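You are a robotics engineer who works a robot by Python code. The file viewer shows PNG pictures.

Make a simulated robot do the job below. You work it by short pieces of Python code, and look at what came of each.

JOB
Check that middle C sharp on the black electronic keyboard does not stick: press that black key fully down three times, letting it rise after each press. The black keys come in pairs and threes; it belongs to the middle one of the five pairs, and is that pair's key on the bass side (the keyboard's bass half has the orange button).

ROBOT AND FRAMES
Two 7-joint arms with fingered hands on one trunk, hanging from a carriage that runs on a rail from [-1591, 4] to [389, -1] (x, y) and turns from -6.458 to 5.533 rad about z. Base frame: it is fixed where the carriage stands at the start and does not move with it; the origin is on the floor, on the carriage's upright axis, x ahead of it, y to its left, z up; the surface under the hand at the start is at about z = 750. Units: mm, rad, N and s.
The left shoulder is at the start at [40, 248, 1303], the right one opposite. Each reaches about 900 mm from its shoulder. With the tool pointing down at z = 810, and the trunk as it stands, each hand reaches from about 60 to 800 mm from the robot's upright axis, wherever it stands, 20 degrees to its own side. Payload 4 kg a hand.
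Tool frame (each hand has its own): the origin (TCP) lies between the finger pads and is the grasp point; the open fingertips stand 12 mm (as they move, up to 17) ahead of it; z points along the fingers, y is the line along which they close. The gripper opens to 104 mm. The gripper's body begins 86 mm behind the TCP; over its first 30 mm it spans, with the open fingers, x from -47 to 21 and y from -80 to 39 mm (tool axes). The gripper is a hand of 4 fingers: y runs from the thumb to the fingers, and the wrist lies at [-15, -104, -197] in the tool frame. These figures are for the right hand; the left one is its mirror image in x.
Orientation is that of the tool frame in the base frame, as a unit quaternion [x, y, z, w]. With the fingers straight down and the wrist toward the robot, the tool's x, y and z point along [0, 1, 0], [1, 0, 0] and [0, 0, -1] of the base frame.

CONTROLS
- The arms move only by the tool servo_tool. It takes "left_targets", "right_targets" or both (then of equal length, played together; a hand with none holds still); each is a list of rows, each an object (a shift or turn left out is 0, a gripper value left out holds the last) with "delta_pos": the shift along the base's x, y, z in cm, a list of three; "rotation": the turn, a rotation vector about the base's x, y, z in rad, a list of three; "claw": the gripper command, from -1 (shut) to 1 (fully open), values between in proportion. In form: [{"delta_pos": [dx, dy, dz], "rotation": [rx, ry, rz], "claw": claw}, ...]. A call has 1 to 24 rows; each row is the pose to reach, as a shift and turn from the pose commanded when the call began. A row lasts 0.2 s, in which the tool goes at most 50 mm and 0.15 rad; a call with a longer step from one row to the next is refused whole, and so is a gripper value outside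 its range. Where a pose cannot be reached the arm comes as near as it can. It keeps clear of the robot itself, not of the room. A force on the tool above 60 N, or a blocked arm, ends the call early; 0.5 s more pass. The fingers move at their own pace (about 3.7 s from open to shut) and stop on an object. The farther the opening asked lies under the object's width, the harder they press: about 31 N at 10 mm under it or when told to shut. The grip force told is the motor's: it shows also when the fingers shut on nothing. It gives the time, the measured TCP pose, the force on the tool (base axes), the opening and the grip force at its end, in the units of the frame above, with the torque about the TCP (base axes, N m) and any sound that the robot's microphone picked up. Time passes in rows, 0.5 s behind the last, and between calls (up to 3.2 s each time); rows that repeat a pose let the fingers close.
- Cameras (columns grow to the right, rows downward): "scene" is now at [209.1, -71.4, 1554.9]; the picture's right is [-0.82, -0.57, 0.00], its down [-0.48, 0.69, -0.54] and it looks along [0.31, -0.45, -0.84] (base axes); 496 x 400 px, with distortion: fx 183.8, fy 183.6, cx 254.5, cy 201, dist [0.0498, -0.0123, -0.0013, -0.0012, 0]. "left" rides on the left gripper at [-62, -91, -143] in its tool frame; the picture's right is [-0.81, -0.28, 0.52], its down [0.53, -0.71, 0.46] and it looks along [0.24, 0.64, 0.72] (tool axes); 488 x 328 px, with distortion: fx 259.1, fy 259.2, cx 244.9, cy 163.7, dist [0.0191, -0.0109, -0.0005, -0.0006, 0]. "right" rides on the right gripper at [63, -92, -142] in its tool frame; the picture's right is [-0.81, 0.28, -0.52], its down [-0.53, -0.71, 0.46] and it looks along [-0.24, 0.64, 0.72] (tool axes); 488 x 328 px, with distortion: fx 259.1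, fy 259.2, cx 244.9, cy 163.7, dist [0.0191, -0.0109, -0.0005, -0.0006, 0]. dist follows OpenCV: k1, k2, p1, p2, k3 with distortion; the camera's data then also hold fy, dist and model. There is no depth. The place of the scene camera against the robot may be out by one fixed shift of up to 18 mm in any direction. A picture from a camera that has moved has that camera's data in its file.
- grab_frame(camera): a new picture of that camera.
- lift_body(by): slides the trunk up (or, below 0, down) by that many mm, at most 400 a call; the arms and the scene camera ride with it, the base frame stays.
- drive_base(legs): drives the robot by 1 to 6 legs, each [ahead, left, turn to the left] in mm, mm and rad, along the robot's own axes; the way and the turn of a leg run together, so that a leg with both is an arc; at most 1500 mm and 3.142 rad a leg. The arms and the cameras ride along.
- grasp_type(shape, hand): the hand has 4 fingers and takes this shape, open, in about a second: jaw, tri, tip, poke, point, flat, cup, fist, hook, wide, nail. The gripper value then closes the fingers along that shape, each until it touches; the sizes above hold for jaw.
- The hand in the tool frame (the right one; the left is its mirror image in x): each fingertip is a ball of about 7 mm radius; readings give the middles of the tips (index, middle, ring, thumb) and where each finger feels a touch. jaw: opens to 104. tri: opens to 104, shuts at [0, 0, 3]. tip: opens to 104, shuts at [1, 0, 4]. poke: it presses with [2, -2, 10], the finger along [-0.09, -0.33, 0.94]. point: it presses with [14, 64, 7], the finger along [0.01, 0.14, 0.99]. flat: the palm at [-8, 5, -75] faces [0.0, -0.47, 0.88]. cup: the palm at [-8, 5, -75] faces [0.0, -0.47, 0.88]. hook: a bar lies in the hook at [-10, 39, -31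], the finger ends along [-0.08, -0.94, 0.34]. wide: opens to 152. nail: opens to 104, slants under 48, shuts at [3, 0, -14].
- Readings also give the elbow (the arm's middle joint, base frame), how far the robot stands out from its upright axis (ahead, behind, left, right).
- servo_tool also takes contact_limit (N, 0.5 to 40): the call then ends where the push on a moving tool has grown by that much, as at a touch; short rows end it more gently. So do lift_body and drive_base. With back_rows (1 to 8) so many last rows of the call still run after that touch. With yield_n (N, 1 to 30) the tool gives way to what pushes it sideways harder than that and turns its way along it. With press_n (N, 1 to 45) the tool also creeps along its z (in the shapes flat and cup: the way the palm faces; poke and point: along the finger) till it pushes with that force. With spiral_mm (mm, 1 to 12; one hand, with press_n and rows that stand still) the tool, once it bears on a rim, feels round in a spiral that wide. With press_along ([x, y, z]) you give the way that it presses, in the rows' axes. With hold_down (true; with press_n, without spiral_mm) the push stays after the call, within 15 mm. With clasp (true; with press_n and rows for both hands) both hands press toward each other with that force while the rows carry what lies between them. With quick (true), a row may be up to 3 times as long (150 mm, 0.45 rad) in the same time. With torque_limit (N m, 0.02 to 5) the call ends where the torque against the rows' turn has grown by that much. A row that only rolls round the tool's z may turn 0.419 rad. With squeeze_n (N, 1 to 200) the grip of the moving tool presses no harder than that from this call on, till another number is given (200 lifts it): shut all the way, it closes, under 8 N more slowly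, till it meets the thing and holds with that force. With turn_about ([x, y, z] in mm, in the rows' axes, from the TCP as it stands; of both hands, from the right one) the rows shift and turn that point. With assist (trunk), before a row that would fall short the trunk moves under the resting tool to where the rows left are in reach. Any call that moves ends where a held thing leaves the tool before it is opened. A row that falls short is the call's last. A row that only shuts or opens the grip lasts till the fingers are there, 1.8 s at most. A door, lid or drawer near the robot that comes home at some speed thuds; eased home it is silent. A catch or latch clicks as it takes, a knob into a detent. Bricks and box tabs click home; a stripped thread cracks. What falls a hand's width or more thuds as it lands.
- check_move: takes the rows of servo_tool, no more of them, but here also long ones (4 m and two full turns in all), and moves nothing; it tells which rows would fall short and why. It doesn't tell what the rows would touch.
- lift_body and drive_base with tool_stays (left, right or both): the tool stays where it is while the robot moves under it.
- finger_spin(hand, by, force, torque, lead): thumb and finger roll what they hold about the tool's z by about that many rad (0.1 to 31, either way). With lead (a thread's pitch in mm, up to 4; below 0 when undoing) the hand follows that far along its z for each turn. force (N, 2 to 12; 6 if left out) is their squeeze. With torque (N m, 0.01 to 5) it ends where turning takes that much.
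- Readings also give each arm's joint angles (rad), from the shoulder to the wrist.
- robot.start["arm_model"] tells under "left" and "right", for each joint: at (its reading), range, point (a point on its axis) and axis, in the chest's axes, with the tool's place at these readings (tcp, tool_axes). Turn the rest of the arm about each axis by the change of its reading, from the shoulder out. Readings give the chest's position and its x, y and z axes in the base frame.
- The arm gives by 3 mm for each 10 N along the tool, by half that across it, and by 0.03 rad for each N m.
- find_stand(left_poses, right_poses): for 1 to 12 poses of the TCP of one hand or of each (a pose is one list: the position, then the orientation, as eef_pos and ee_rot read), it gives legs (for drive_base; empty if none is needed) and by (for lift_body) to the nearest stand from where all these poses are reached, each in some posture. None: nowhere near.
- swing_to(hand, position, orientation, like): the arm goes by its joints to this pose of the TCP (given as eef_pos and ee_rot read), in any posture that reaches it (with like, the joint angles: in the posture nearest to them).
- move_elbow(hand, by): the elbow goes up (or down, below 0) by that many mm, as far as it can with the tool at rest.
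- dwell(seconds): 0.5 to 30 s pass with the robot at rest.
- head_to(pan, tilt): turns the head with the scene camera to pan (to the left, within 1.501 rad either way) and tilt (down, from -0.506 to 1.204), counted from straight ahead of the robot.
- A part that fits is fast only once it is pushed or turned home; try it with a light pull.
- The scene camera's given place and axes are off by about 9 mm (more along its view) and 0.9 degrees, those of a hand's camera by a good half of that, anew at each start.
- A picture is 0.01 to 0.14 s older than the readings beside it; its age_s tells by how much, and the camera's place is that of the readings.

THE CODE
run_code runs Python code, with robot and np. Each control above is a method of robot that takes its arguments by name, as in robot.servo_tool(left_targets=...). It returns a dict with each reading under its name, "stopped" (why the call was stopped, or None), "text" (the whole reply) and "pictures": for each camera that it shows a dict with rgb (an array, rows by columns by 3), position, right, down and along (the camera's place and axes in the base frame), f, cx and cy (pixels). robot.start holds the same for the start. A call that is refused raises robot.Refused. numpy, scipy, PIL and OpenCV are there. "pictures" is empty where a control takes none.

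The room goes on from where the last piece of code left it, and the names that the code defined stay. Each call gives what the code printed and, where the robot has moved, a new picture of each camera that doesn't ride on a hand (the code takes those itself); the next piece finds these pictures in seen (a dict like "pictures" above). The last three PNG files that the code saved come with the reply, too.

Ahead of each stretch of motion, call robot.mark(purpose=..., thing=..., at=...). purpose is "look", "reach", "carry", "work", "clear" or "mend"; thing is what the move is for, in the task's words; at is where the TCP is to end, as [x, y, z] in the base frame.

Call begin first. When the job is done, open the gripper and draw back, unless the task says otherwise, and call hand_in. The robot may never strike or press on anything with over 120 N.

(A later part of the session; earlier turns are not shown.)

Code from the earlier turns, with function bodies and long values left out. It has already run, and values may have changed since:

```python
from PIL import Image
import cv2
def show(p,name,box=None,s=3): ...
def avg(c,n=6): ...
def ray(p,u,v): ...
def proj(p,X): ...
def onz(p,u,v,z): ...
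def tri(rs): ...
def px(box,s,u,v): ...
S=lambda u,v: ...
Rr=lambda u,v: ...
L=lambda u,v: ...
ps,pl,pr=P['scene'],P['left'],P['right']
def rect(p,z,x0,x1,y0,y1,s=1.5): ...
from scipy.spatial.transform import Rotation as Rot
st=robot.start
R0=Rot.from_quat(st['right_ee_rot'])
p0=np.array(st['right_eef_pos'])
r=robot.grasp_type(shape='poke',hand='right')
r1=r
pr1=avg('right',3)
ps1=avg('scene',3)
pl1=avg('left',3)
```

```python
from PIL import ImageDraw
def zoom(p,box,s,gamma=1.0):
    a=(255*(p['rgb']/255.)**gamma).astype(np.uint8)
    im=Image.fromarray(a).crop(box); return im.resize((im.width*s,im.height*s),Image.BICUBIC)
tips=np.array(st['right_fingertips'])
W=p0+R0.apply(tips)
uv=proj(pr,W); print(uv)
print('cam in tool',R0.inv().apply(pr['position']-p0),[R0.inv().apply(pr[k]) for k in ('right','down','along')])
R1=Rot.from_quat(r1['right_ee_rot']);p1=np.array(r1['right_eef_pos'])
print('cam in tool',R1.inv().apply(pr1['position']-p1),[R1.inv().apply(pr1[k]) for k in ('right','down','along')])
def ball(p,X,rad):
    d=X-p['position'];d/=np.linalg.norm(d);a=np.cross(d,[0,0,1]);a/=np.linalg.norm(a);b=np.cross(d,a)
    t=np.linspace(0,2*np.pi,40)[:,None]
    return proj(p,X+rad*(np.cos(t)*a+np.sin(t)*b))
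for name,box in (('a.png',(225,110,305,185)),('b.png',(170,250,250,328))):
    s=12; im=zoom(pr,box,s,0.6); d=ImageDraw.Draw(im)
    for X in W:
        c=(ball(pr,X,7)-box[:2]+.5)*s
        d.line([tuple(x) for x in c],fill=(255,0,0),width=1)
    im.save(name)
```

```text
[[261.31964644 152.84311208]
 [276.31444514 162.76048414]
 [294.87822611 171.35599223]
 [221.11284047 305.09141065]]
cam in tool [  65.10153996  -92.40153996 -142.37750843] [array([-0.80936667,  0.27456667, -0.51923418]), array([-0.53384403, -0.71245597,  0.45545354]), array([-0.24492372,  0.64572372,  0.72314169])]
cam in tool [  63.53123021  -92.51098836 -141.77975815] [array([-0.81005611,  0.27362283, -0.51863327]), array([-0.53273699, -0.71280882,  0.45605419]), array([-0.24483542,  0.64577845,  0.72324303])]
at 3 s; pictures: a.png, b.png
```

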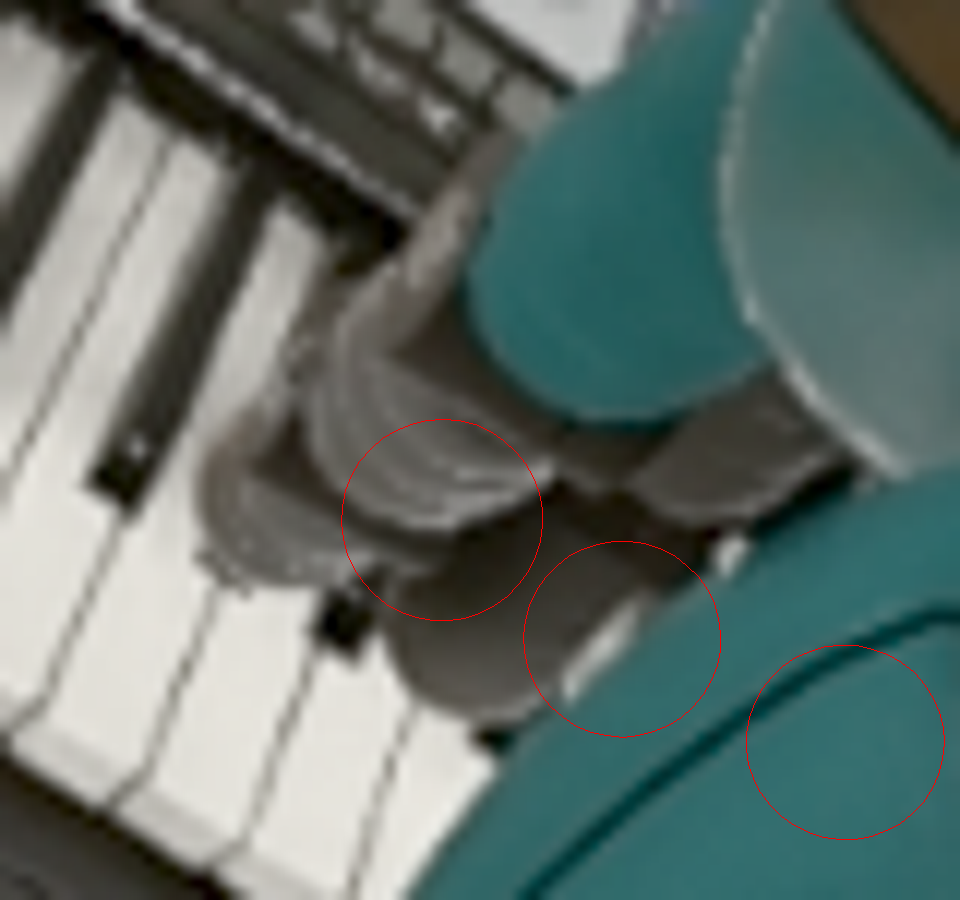

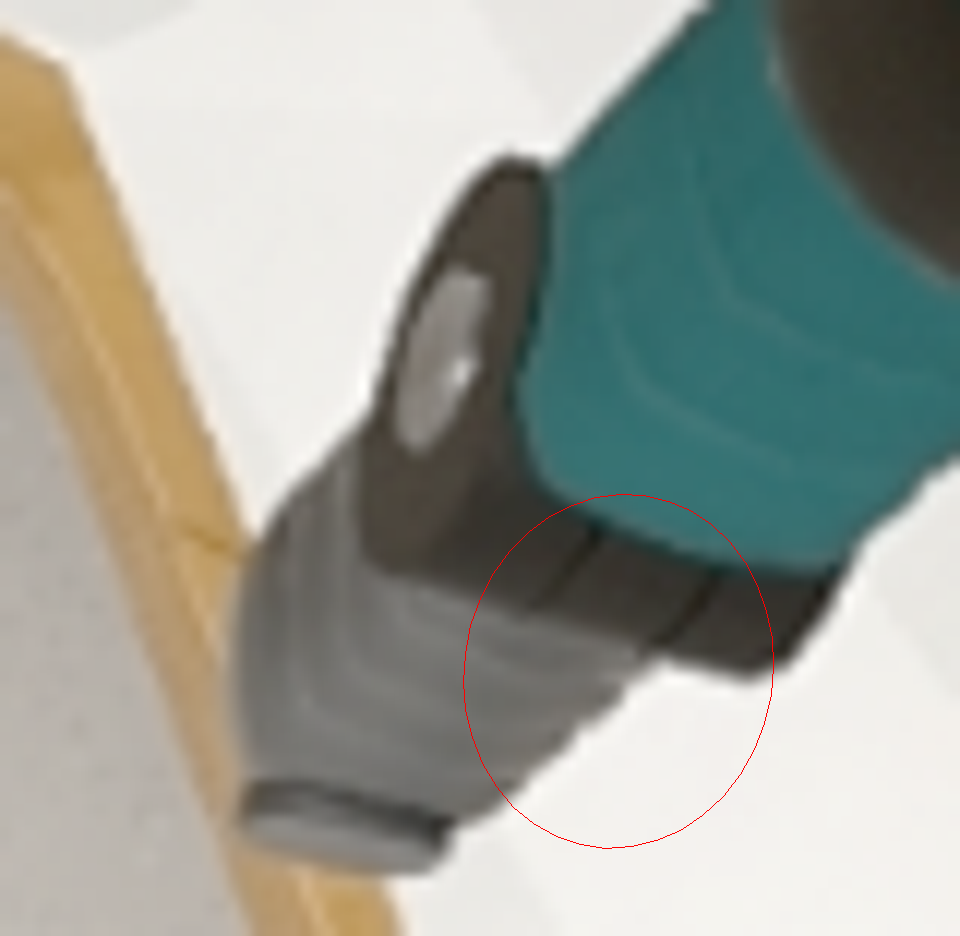

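```python
box=(205,155,285,235); s=12
im=zoom(pr1,box,s,0.5); d=ImageDraw.Draw(im)
for X in p1+R1.apply(np.array(r1['right_fingertips'])):
    c=(ball(pr1,X,7)-box[:2]+.5)*s
    d.line([tuple(x) for x in c],fill=(255,0,0),width=1)
im.save('a.png')
Image.fromarray(np.vstack([rect(p,848,550,740,-280,-1020,2) for p in (pr,pr1,ps1)])).save('b.png')
g=robot.grab_frame(camera='right'); print(g['text'])
def fk(r,side='right'):
    m=robot.start['arm_model'][side]; q=np.array(r[side+'_joint angles'])-m['at']
    X=np.array(m['tcp']); A=np.array(m['tool_axes']).T
    for i in range(6,-1,-1):
        ax=np.array(m['axis'][i]); ax/=np.linalg.norm(ax)
        Q=Rot.from_rotvec(ax*q[i]).as_matrix(); c=np.array(m['point'][i]); X=c+Q@(X-c); A=Q@A
    C=np.array(r['chest axes']).T
    return np.array(r['chest position'])+C@X, C@A
print(fk(st),fk(r1),pr1['position'])
```

```text
taken
(array([ 350.51093141, -494.50388563, 1107.613898  ]), array([[-6.89124252e-04,  9.99999773e-01, -6.15604635e-04],
       [ 9.99999554e-01,  6.90017034e-04,  1.19021474e-03],
       [ 1.19075910e-03, -6.15263570e-04, -9.99999442e-01]])) (array([ 540.01184114, -493.21976134, 1106.50327476]), array([[-0.00212487,  0.99999827, -0.00172025],
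       [ 0.99999593,  0.00212996,  0.00286584],
       [ 0.0028696 , -0.00171462, -0.99999475]])) [ 447.2 -430.  1248.6]
at 3 s; pictures: a.png, b.png
```

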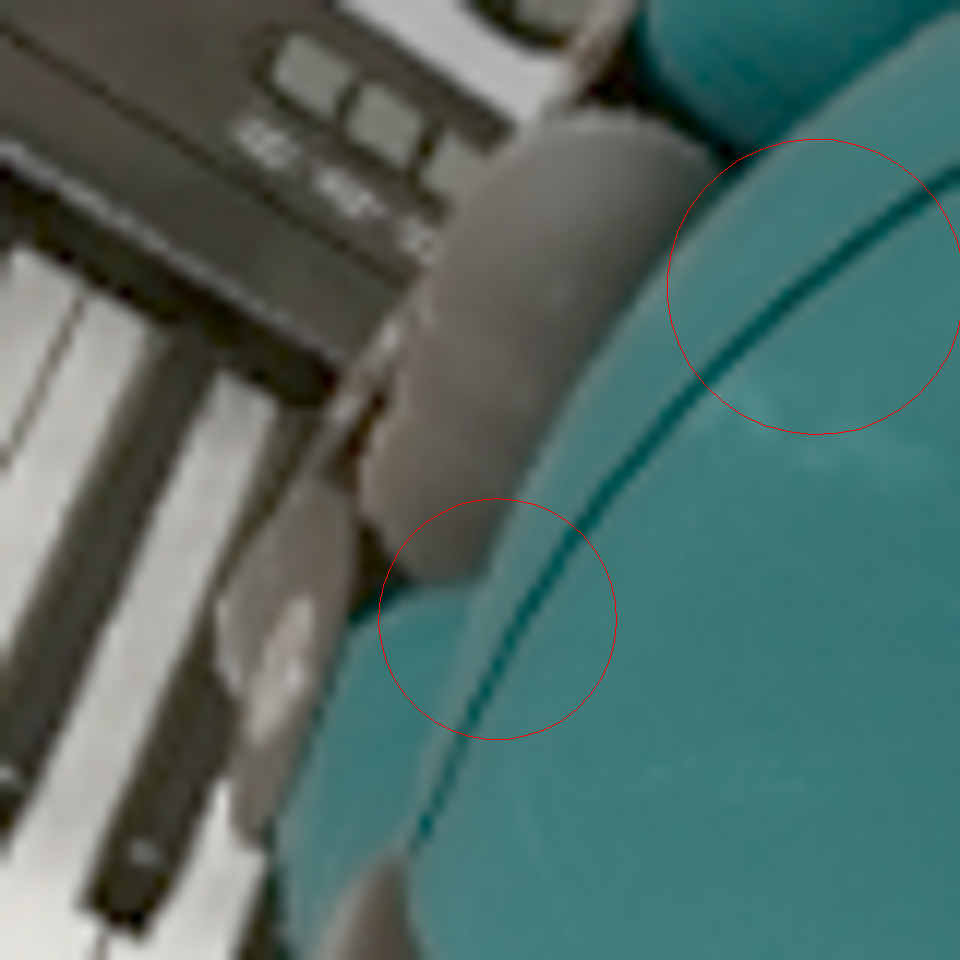

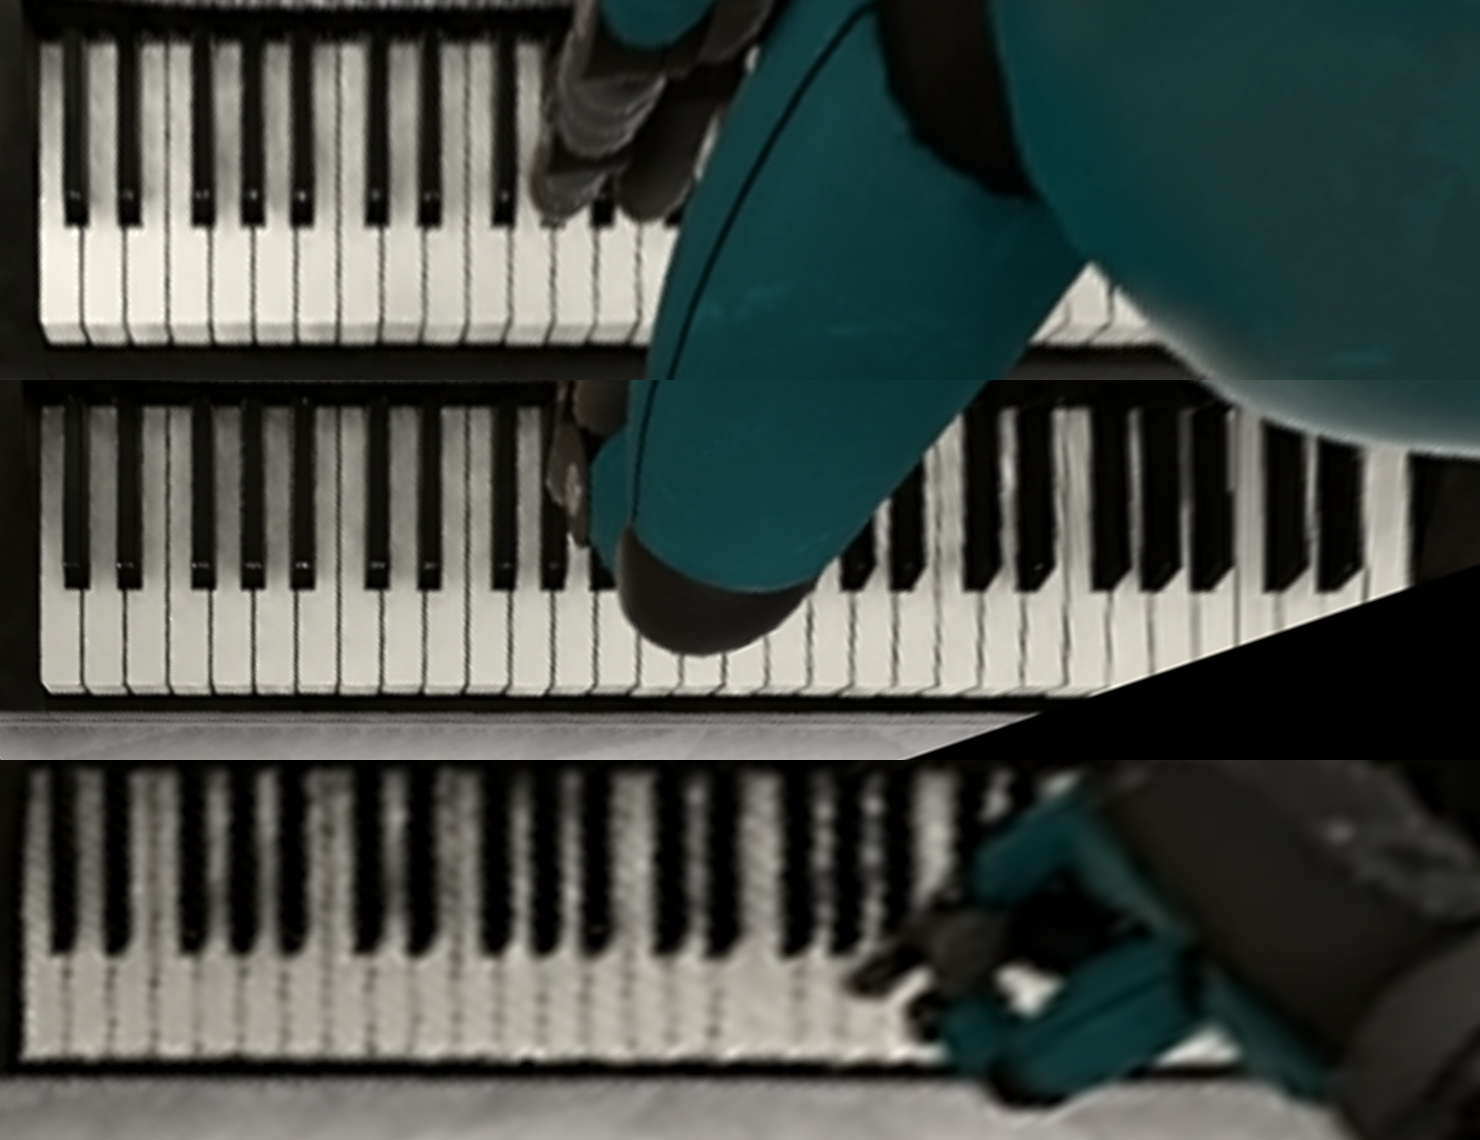

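```python
def path(dp,rv,n):
    rows=[]
    for i in range(1,n+1):
        t=i/n; s=t*t*(3-2*t)
        rows.append({'delta_pos':(np.array(dp)*s/10).tolist(),'rotation':(np.array(rv)*s).tolist()})
    return rows
Rdown=Rot.from_matrix(np.array([[0,1,0],[1,0,0],[0,0,-1.]]).T)
Rt=Rot.from_rotvec([0,-0.2,0])*Rdown
goal=np.array([650,-625,920.])
rows=path(goal-p1,(Rt*R1.inv()).as_rotvec(),10)
ext=dict(rows[-1]); ext['delta_pos']=((goal-[0,0,75]-p1)/10).tolist()
t=robot.check_move(right_targets=rows+[ext])['text']; print(t)
if t.startswith('every'):
    robot.mark(purpose="reach",thing="middle C sharp key",at=goal.tolist())
    r2=robot.servo_tool(right_targets=rows); print(r2['text'])
    pr2=avg('right',4); show(pr2,'r.png',None,3)
```

```text
every row is in reach
right fingertips at the last pose, as now bent (base frame): [[655.0, -624.0, 843.0], [637.0, -635.0, 889.0], [632.0, -651.0, 893.0], [643.0, -616.0, 884.0]]
t: 6.0
left_eef_pos: [576.1, -35.0, 1017.1]
left_ee_rot: [0.706, 0.708, 0.001, 0.0]
left_ft_force: [1.1, -0.2, -0.4]
left_wrist_torque: [-0.01, -0.02, -0.03]
left_opening: 103.8
left_finger_force: 0.0
left_shape: jaw
left_fingertips: [[-6.3, 57.7, 2.8], [10.6, 59.7, 3.8], [27.9, 59.5, 0.4], [-0.3, -59.0, 1.0]]
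left_joint angles: [0.155, -0.112, -0.84, 2.164, -0.45, -1.866, 0.613]
left_elbow: [297.6, 189.1, 988.1]
right_eef_pos: [651.1, -626.6, 921.2]
right_ee_rot: [0.702, 0.705, 0.071, 0.069]
right_ft_force: [0.0, -0.3, 0.1]
right_wrist_torque: [-0.01, -0.04, 0.01]
right_opening: 0.0
right_finger_force: 0.0
right_shape: poke
right_fingertips: [[2.6, -0.4, 2.6], [-8.2, -4.4, -47.1], [-24.9, -7.1, -54.9], [6.3, -3.2, -41.0]]
right_joint angles: [0.195, 1.684, -0.911, 1.553, -0.075, 0.112, 1.714]
right_elbow: [248.2, -574.6, 1317.9]
right joints allow a turn about the tool's z of: [3.316, -5.934]
trunk travel left (down, up): [-425.0, 338.0]
robot x, y, heading: [190.1, -2.3, 0.002]
stands out: [498.0, 94.0, 311.0, 686.0]
chest position: [188.8, -0.1, 1302.5]
chest axes: [[1.0, 0.0019, 0.0], [-0.0019, 1.0, 0.0], [0.0, 0.0, 1.0]]
head pan, tilt: [-0.969, 0.995]
at 6 s; pictures: scene, r.png
```

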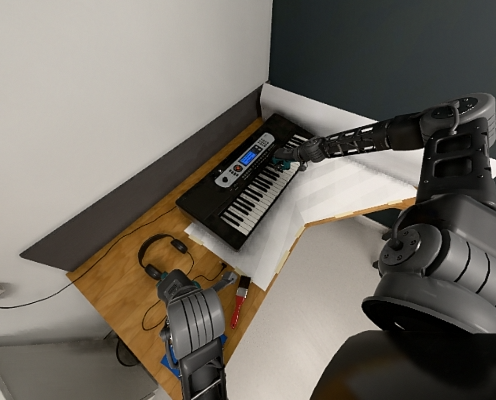

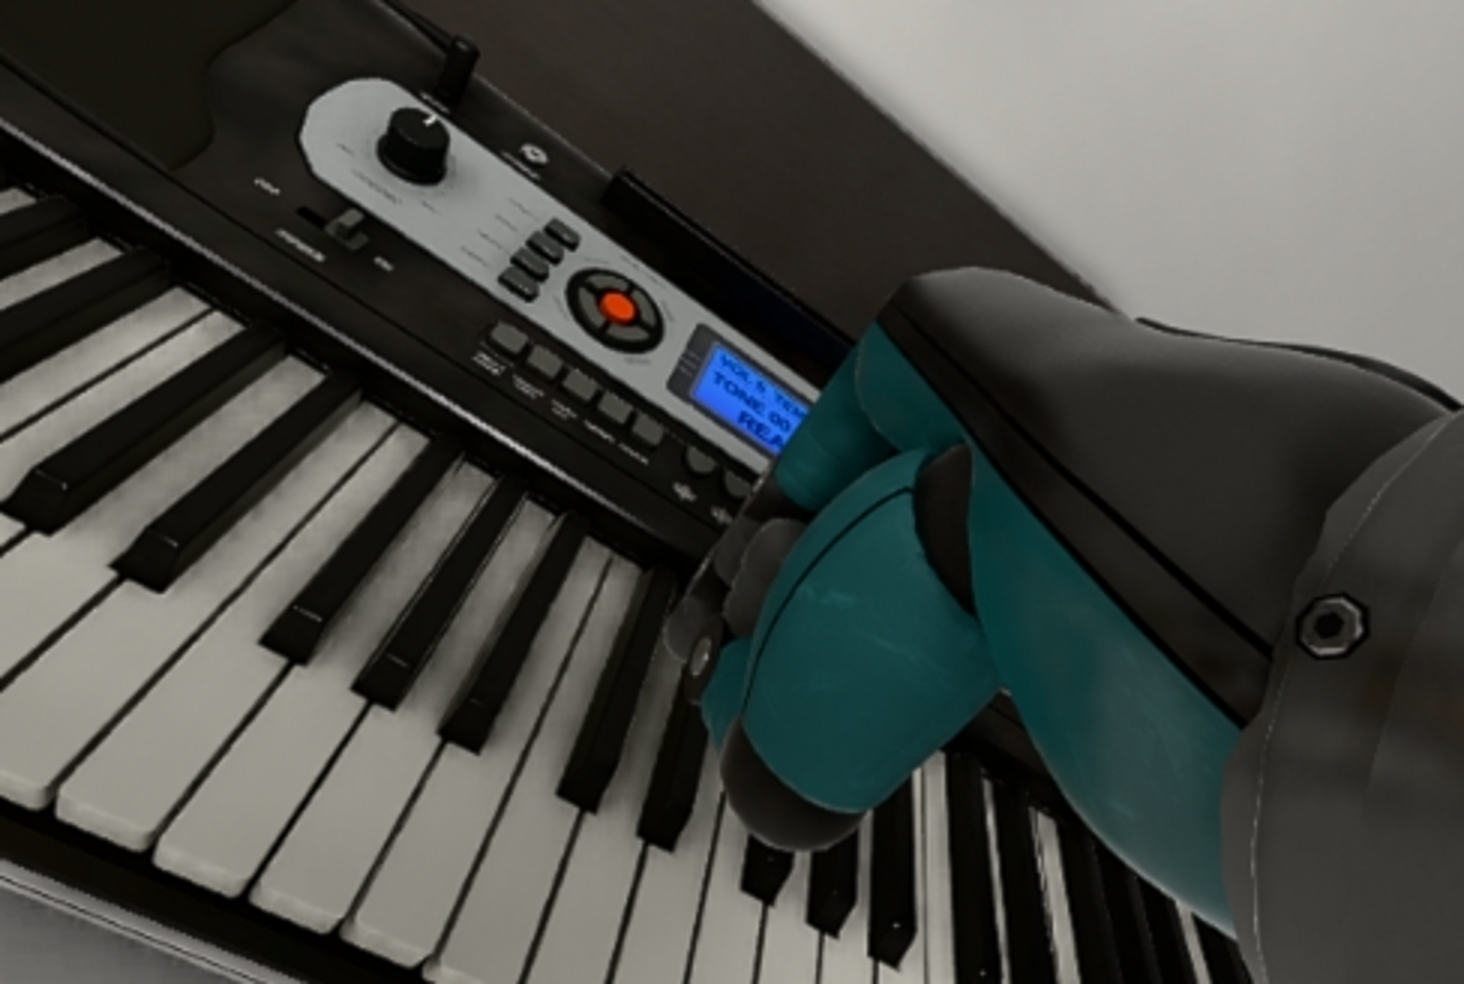

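```python
R2=Rot.from_quat(r2['right_ee_rot']);p2=np.array(r2['right_eef_pos'])
print('cam in tool',R2.inv().apply(pr2['position']-p2),[R2.inv().apply(pr2[k]) for k in ('right','down','along')]); print(fk(r2))
box=(205,175,265,240); s=15
im=zoom(pr2,box,s,0.5); d=ImageDraw.Draw(im)
for X in p2+R2.apply(np.array(r2['right_fingertips'])):
    c=(ball(pr2,X,7)-box[:2]+.5)*s
    d.line([tuple(x) for x in c],fill=(255,0,0),width=1)
im.save('a.png')
Image.fromarray(np.vstack([rect(p,848,560,740,-380,-860,3) for p in (pr1,pr2)])).save('b.png')
```

```text
cam in tool [  63.92497802  -91.61064343 -143.10606974] [array([-0.8091213 ,  0.27617982, -0.51868619]), array([-0.53446778, -0.71264378,  0.45450066]), array([-0.24408882,  0.64494904,  0.72421094])]
(array([ 650.60665039, -625.0583418 ,  921.07421859]), array([[-0.00506571,  0.98059158,  0.19600686],
       [ 0.99998752,  0.00458001,  0.00293186],
       [ 0.00197738,  0.19601796, -0.98059856]]))
at 6 s; pictures: a.png, b.png
```

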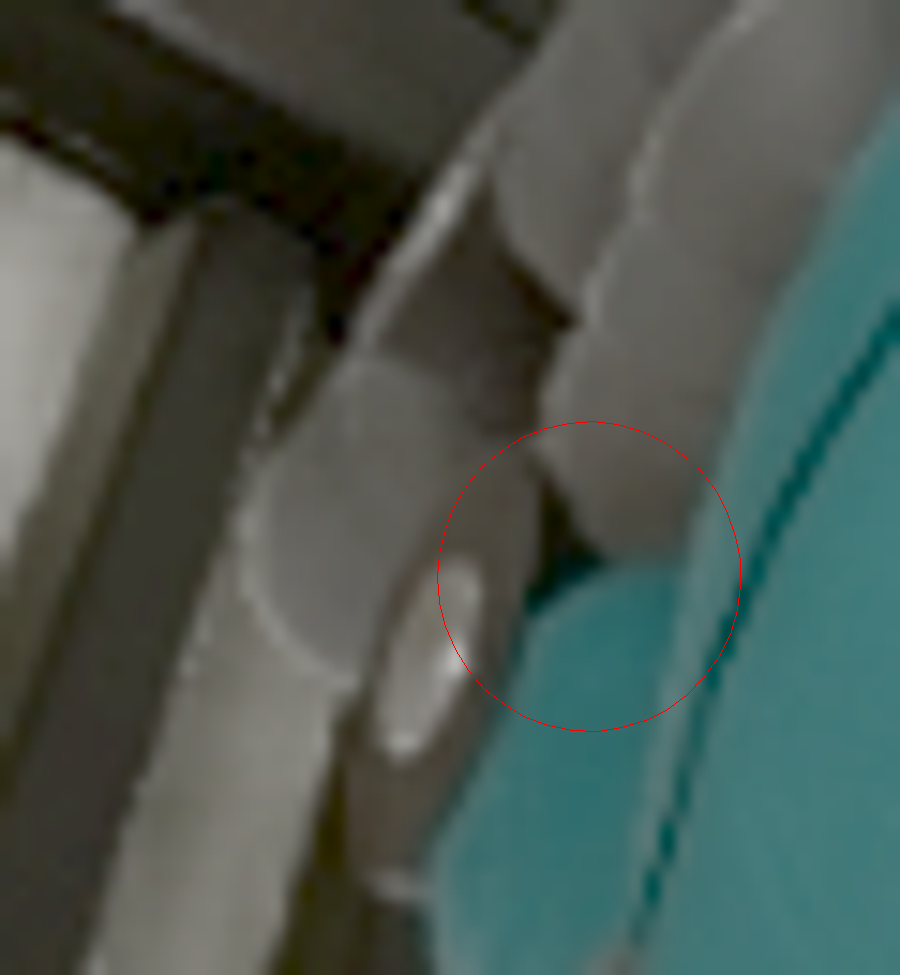

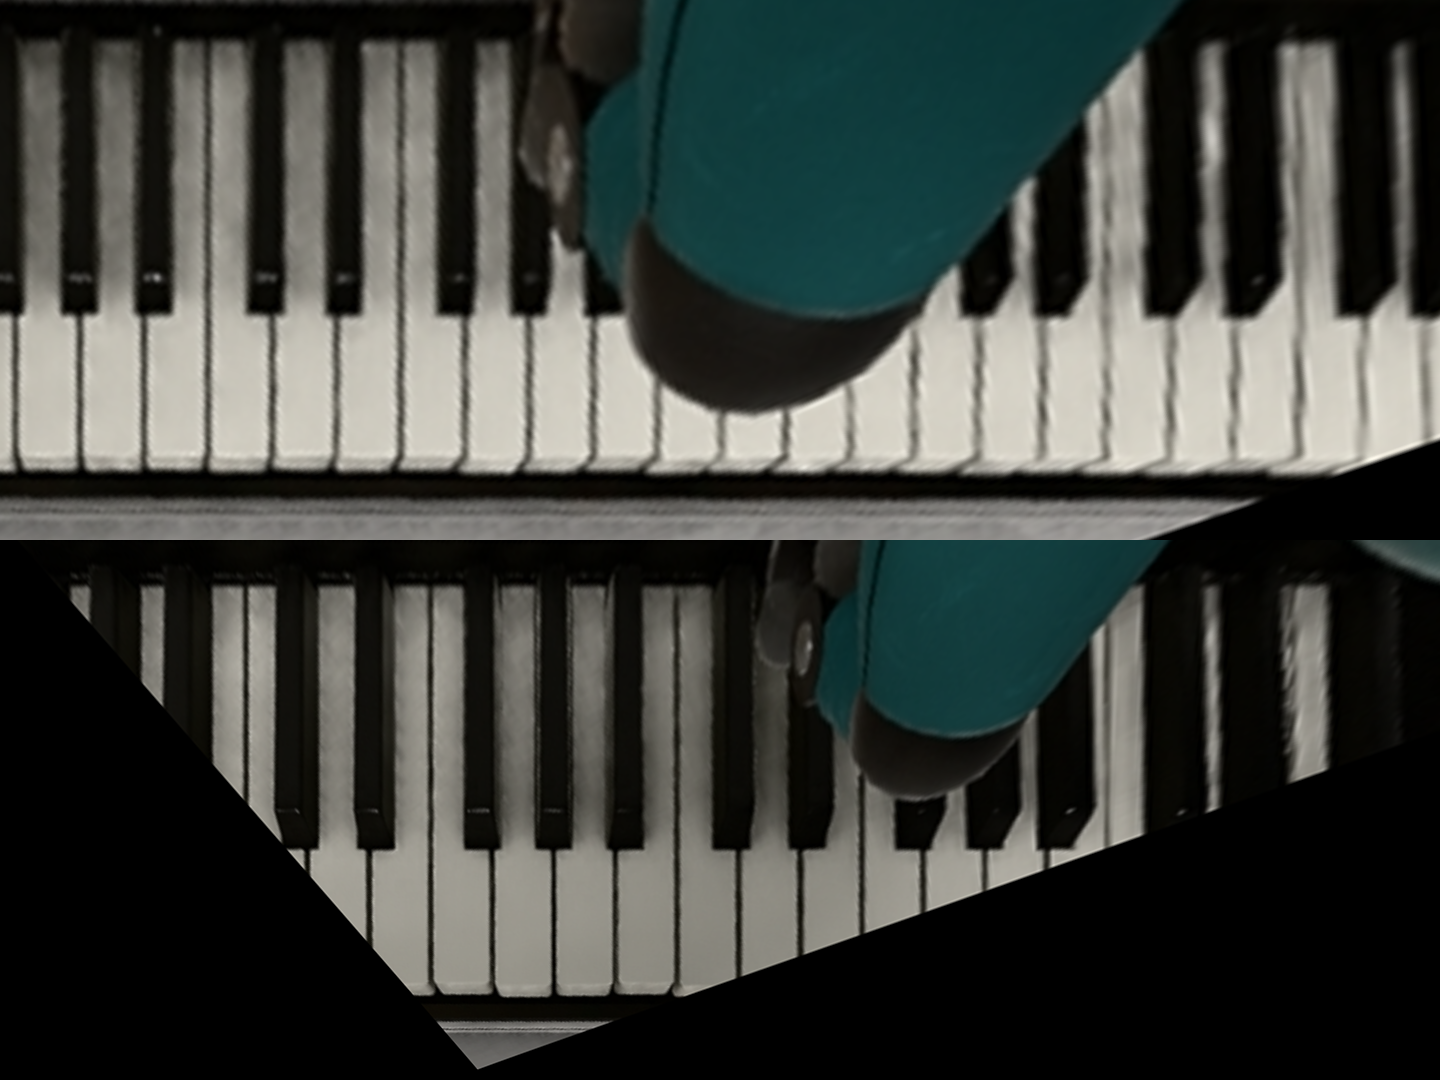

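```python
from scipy.ndimage import map_coordinates, gaussian_filter1d
from scipy.optimize import least_squares
def samp(p,pts):
    uv=proj(p,pts); g=p['rgb'].astype(float)[...,0]
    ok=(uv[:,0]>1)&(uv[:,0]<486)&(uv[:,1]>1)&(uv[:,1]<326)
    return map_coordinates(g,[uv[:,1],uv[:,0]],order=3,mode='nearest'),ok.all()
def gap(p,x,y,z,w=4):
    ys=np.arange(-w,w+.01,.1)+y
    Y,X=np.meshgrid(ys,x+np.linspace(-4,4,9))
    v,ok=samp(p,np.stack([X.ravel(),Y.ravel(),np.full(X.size,z)],1)); v=v.reshape(X.shape).mean(0)
    if not ok or min(v[0],v[-1])<85: return None
    dd=np.linspace(v[0],v[-1],len(v))-v
    if dd.max()<20: return None
    wt=np.clip(dd-dd.max()*.4,0,None); yc=(wt*ys).sum()/wt.sum()
    return proj(p,[x,yc,z])[0]
def edge(p,c,dirn,z,w=4,side=1.):
    ts=np.arange(-w,w+.01,.1); dirn=np.array(dirn,float); n=np.array([-dirn[1],dirn[0]])
    T,Sx=np.meshgrid(ts,np.linspace(-side,side,5))
    xy=np.array(c)+T.ravel()[:,None]*dirn+Sx.ravel()[:,None]*n
    v,ok=samp(p,np.c_[xy,np.full(len(xy),z)]); v=v.reshape(T.shape).mean(0)
    if not ok or v[:8].mean()<70 or v[-8:].mean()>40: return None
    mid=(v[:8].mean()+v[-8:].mean())/2; i=np.argmax(v<mid)
    return proj(p,[*(np.array(c)+ts[i]*dirn),z])[0]
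views=[(pr,st),(pr1,r1),(pr2,r2)]
# (y of gap 7, pitch, x of black fronts, visible gaps) at z=848
guess=[(-449.3,21.45,627.5,range(1,15)),(-449.5,21.38,635.5,list(range(1,14))+list(range(18,28))),(-462,20.5,637,range(6,23))]
obs=[]
for vi,((p,_),(y7,pt,xf,ks)) in enumerate(zip(views,guess)):
    for k in ks:
        y=y7-(k-7)*pt
        xs=[xf-38,xf-24,xf-10]
        if k%7 in (0,3) and (k<=10 or (vi==2 and k==14)): xs+=[xf+15,xf+40,xf+65]
        for x in xs:
            u=gap(p,x,y,848)
            if u is not None: obs.append((vi,'gap',k,u))
        if k%7 in (1,2,4,6) and (k<=11 or (vi>0 and k>=20) or vi==2):
            off={1:3.5,2:-3.5,4:4,6:-4}[k%7]
            u=edge(p,(xf,y+off),(1,0),848,side=.7)
            if u is not None: obs.append((vi,'front',k,u))
def orange(p):
    a=p['rgb'].astype(float); m=((a[...,0]>150)&(a[...,0]>2.2*a[...,1])).astype(np.uint8)
    n,lab,stt,c=cv2.connectedComponentsWithStats(m); return c[1+np.argmax(stt[1:,4])]
for vi,(p,_) in enumerate(views): obs.append((vi,'orange',0,orange(p))); print(orange(p))
print([sum(o[0]==i for o in obs) for i in range(3)])
Cn=np.array([63.3,-92,-142.3]); An=Rot.from_matrix(np.array([[-0.8095,0.2748,-0.5188],[-0.5337,-0.7126,0.4553],[-0.2446,0.6455,0.7235]]).T)
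K=np.array([[259.1,0,244.9],[0,259.2,163.7],[0,0,1]]); D=np.array(pr['dist'])
und=lambda u: np.r_[cv2.undistortPoints(np.array([[u]],float),K,D)[0,0],1]
tipobs=[([6,58.2,3],px((225,110),12,300,490),1.5),([-10.8,59.1,4],px((225,110),12,482,620),1.5),([0,-59.5,2],px((170,250),12,390,690),3),([2.6,-0.2,2.9],px((205,175),15,390,540),1.2)]
def toolpose(p,r):
    Ac=Rot.from_matrix(np.array([p['right'],p['down'],p['along']]).T); Ra=Ac*An.inv()
    Rb=Rot.from_quat(r['right_ee_rot']); Rm=Rot.concatenate([Ra,Rb]).mean()
    return ((p['position']-Ra.apply(Cn))+np.array(r['right_eef_pos']))/2,Rm
def cams(x,vi):
    T,Rm=TP[vi]; e=x[16+6*vi:22+6*vi]; Rm=Rot.from_rotvec(e[3:])*Rm
    return T+e[:3]+Rm.apply(Cn+x[:3]), (Rm*An*Rot.from_rotvec(x[3:6])).as_matrix()
def res(x,usetips=True):
    out=[]; O=x[6:9]; Rk=Rot.from_rotvec([0,x[14],x[9]]).as_matrix(); pt=x[10]
    cs=[cams(x,i) for i in range(len(views))]; fs=np.array([1+x[15],1+x[15],1])
    for (vi,kind,k,u),n in zip(obs,N):
        c,A=cs[vi]; n=n*fs
        if kind=='orange':
            q=A.T@(x[11:14]-c); out+=list((q[:2]/q[2]-n[:2])*259/.5); continue
        d=Rk.T@A@n; o=Rk.T@(c-O); t=-o[2]/d[2]; X=o+t*d
        out.append(((X[1]+(k-15)*pt)/.25 if kind=='gap' else X[0]/.6)*259/t)
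    if usetips:
        A=(An*Rot.from_rotvec(x[3:6])).as_matrix()
        for X,u,s in tipobs:
            q=A.T@(np.array(X)-Cn-x[:3]); out+=list((q[:2]/q[2]-(und(u)*fs)[:2])*259/s)
    out+=list(x[:3]/5)+list(x[3:6]/.008)+[x[14]/.01,x[15]/.003]
    for i in range(len(views)): out+=list(x[16+6*i:19+6*i]/.7)+list(x[19+6*i:22+6*i]/.002)
    return np.array(out)
def solve(usetips=True):
    global TP,N
    TP=[toolpose(*v) for v in views]; N=[und(o[3]) for o in obs]
    x0=np.zeros(16+6*len(views)); x0[6:14]=[640,-632,835,0,22,840,-560,860]
    s=least_squares(res,x0,args=(usetips,),loss='soft_l1',f_scale=2,x_scale='jac')
    sd=np.sqrt(np.diag(np.linalg.inv(s.jac.T@s.jac)))
    print('x',s.x[:16]);print('sd',sd[:16]);print('rms',np.sqrt(np.mean(s.fun**2)),s.x[16:].reshape(-1,6)); return s
np.set_printoptions(precision=3,suppress=True,linewidth=170)
s0=solve(False); s1=solve(True); print(s1.fun[-40:])
```

```text
[268.38461538 100.38461538]
[249.95238095 148.80952381]
[205.72727273 101.61818182]
[59, 89, 37]
x [   0.005   -2.683   -2.438    0.002    0.003    0.002  644.537 -632.286  830.258   -0.002   22.545  835.884 -560.373  865.456   -0.004   -0.001]
sd [5.    4.558 4.607 0.003 0.003 0.003 4.702 5.104 5.086 0.004 0.098 5.423 5.242 5.352 0.005 0.003]
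rms 0.3176949457011807 [[-0.121  0.13  -0.12   0.     0.    -0.   ]
 [ 0.345 -0.679  0.424 -0.001 -0.001  0.   ]
 [-0.217  0.513 -0.292  0.     0.    -0.   ]]
x [  -7.222    1.933   -2.8      0.003    0.004    0.003  649.054 -639.385  831.957   -0.003   22.497  839.99  -567.753  867.345   -0.005   -0.001]
sd [1.063 1.408 2.278 0.003 0.003 0.003 2.201 1.217 2.271 0.003 0.085 3.895 1.541 2.983 0.005 0.003]
rms 0.34091595660763935 [[-0.019  0.15  -0.156  0.     0.    -0.   ]
 [ 0.238 -0.77   0.615 -0.001 -0.001  0.   ]
 [-0.218  0.567 -0.426  0.     0.    -0.   ]]
[ 0.261 -0.66   0.068  0.166 -0.166  0.231 -0.294  0.075 -0.026 -0.057 -0.011 -0.746  0.436  0.313 -1.444  0.387 -0.56   0.322  0.542  0.315 -0.512 -0.438 -0.028  0.215
 -0.223  0.152  0.011 -0.09   0.341 -1.1    0.879 -0.285 -0.278  0.156 -0.312  0.81  -0.609  0.211  0.134 -0.071]
at 6 s; pictures: none, as the robot has not moved
```

```python
def calp(x,vi):
    c,A=cams(x,vi); p=dict(views[vi][0]); p.update(position=c,right=A[:,0],down=A[:,1],along=A[:,2],f=259.1/(1+x[15]),fy=259.2/(1+x[15])); return p
c0,c1,c2=[calp(s1.x,i) for i in range(3)]
def gam(a,g=.5): return (255*(a/255.)**g).astype(np.uint8)
Image.fromarray(gam(rect(c2,832,620,760,-460,-690,6))).save('a.png')
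zoom(pr2,(0,130,240,300),6,.5).save('b.png')
print(c2['position'],c1['position'])
```

```text
[ 533.894 -570.503 1045.904] [ 449.539 -438.056 1252.179]
at 6 s; pictures: a.png, b.png
```

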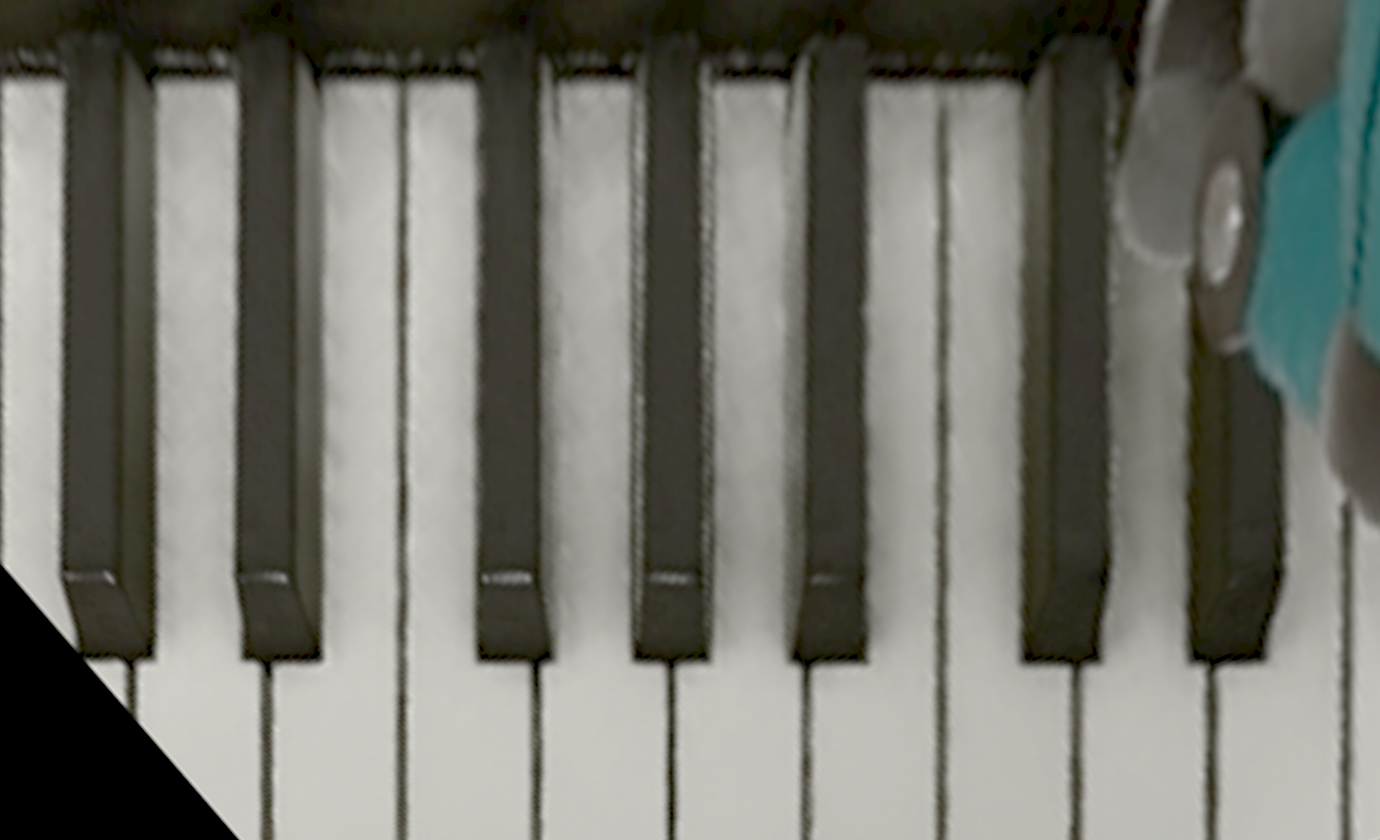

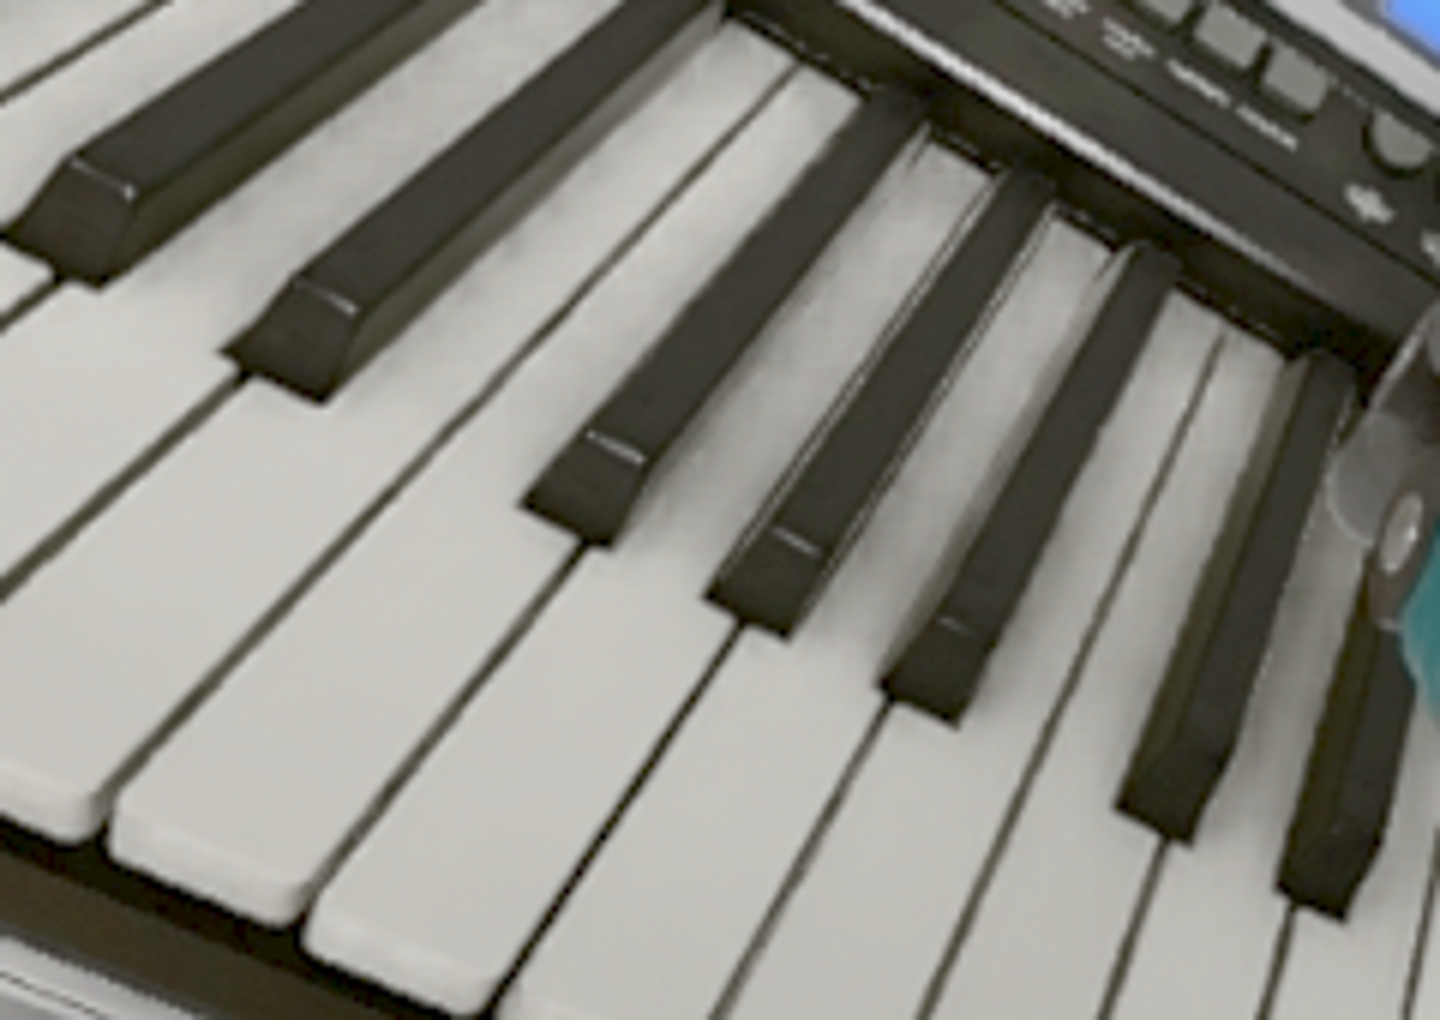

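```python
def tipest(x,vi,r):
    T,Rm=TP[vi]; e=x[16+6*vi:22+6*vi]; Rm=Rot.from_rotvec(e[3:])*Rm
    return T+e[:3], T+e[:3]+Rm.apply(r['right_fingertips'][0])
tcp,tip=tipest(s1.x,2,r2); print(tcp,tip)
want=np.array([671,-636.9,841.5+7+10])
dp=want-tip; print(dp)
robot.mark(purpose="reach",thing="middle C sharp key",at=(tcp+dp).tolist())
r3=robot.servo_tool(right_targets=path(dp,[0,0,0],6))
def brief(r):
    print('\n'.join(l for l in r['text'].split('\n') if not l.startswith(('left_','trunk','robot x','stands','chest','head','right joints','right_elbow','right_open','right_shape'))))
brief(r3)
pr3=avg('right',4); show(pr3,'r.png',None,3)
views.append((pr3,r3)); TP=[toolpose(*v) for v in views]
def addobs(vi,x):
    xx=np.r_[x,np.zeros(16+6*len(views)-len(x))]; c=calp(xx,vi)
    for k in range(8,17):
        y=x[7]-(k-15)*x[10]
        xs=[610,624,638]+([665,690,715] if k in (10,14) else [])
        for X in xs:
            u=gap(c,X,y,x[8],3)
            if u is not None: obs.append((vi,'gap',k,u))
        if k%7 in (1,2,4,6):
            u=edge(c,(x[6],y+{1:3.5,2:-3.5,4:4,6:-4}[k%7]),(1,0),x[8],side=.7)
            if u is not None: obs.append((vi,'front',k,u))
    obs.append((vi,'orange',0,orange(c))); print(sum(o[0]==vi for o in obs))
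addobs(3,s1.x); s2=solve(); print(tipest(s2.x,3,r3))
```

```text
[ 650.954 -625.689  921.154] [ 651.059 -623.081  918.533]
[ 19.941 -13.819 -60.033]
t: 7.6
right_eef_pos: [670.6, -640.4, 862.3]
right_ee_rot: [0.702, 0.705, 0.071, 0.069]
right_ft_force: [0.0, 0.9, 0.7]
right_wrist_torque: [-0.02, 0.01, -0.01]
right_finger_force: 0.1
right_fingertips: [[2.6, -0.4, 2.6], [-8.2, -4.4, -47.1], [-24.9, -7.1, -54.9], [6.3, -3.2, -41.0]]
right_joint angles: [0.195, 1.452, -0.841, 1.312, -0.443, 0.183, 1.929]
28
x [  -7.206    1.944   -2.928    0.002    0.004    0.003  648.514 -639.011  832.643   -0.003   22.454  839.65  -567.775  867.56    -0.005   -0.002]
sd [1.043 1.381 2.272 0.003 0.002 0.003 2.032 1.09  2.069 0.003 0.072 3.079 1.297 2.258 0.004 0.003]
rms 0.34261880519927834 [[ 0.065  0.156 -0.151  0.    -0.    -0.   ]
 [ 0.175 -0.751  0.59  -0.001 -0.     0.   ]
 [-0.462  0.759 -0.196  0.     0.    -0.   ]
 [ 0.202 -0.161 -0.201  0.    -0.    -0.   ]]
(array([ 670.555, -640.638,  861.593]), array([ 670.662, -638.028,  858.975]))
at 8 s; pictures: scene, r.png
```

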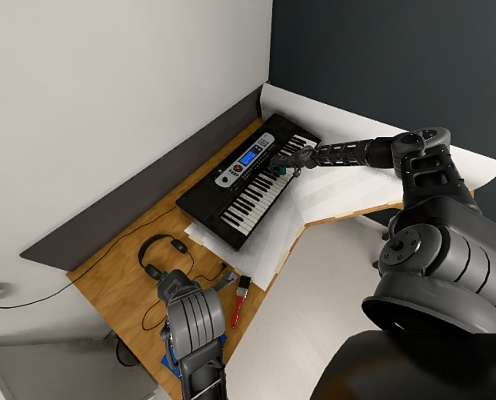

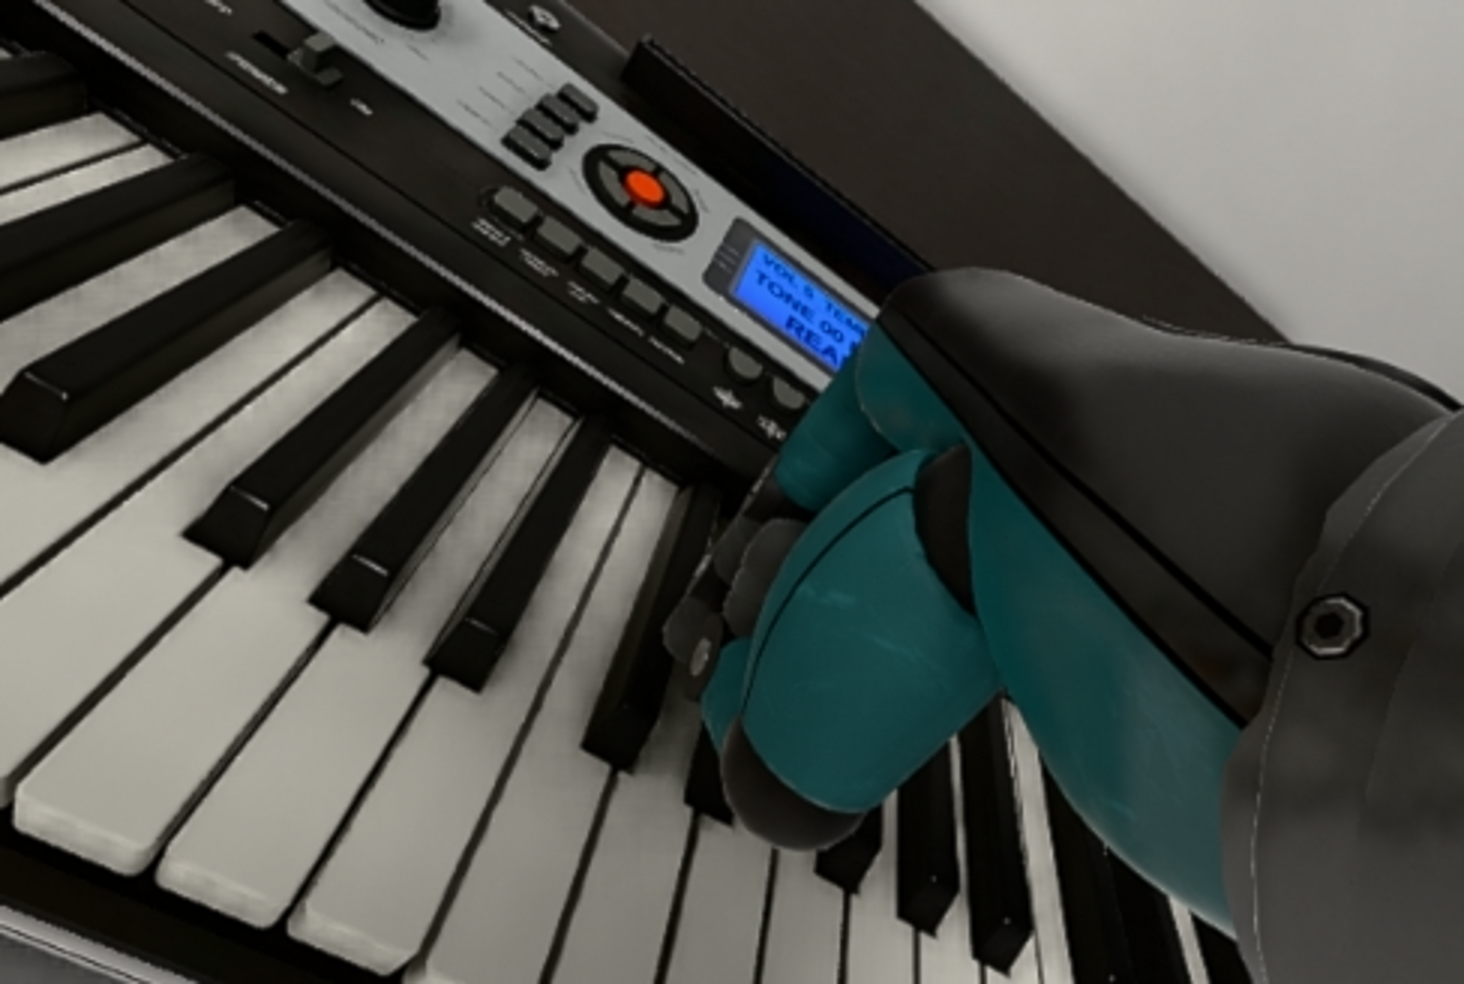

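```python
c3=calp(s2.x,3); tcp,tip=tipest(s2.x,3,r3)
box=(170,175,260,275); s=10
im=zoom(pr3,box,s,0.45); d=ImageDraw.Draw(im)
def ln(uv,col): d.line([tuple(x) for x in (uv-box[:2]+.5)*s],fill=col,width=1)
ln(ball(c3,tip,7),(255,0,0))
ln(proj(c3,[tip,[tip[0],tip[1],842.3]]),(255,255,0))
ln(proj(c3,[[658,-636.5,842.3],[720,-636.7,842.5]]),(0,255,0))
im.save('a.png')
```

```text
at 8 s; pictures: a.png
```

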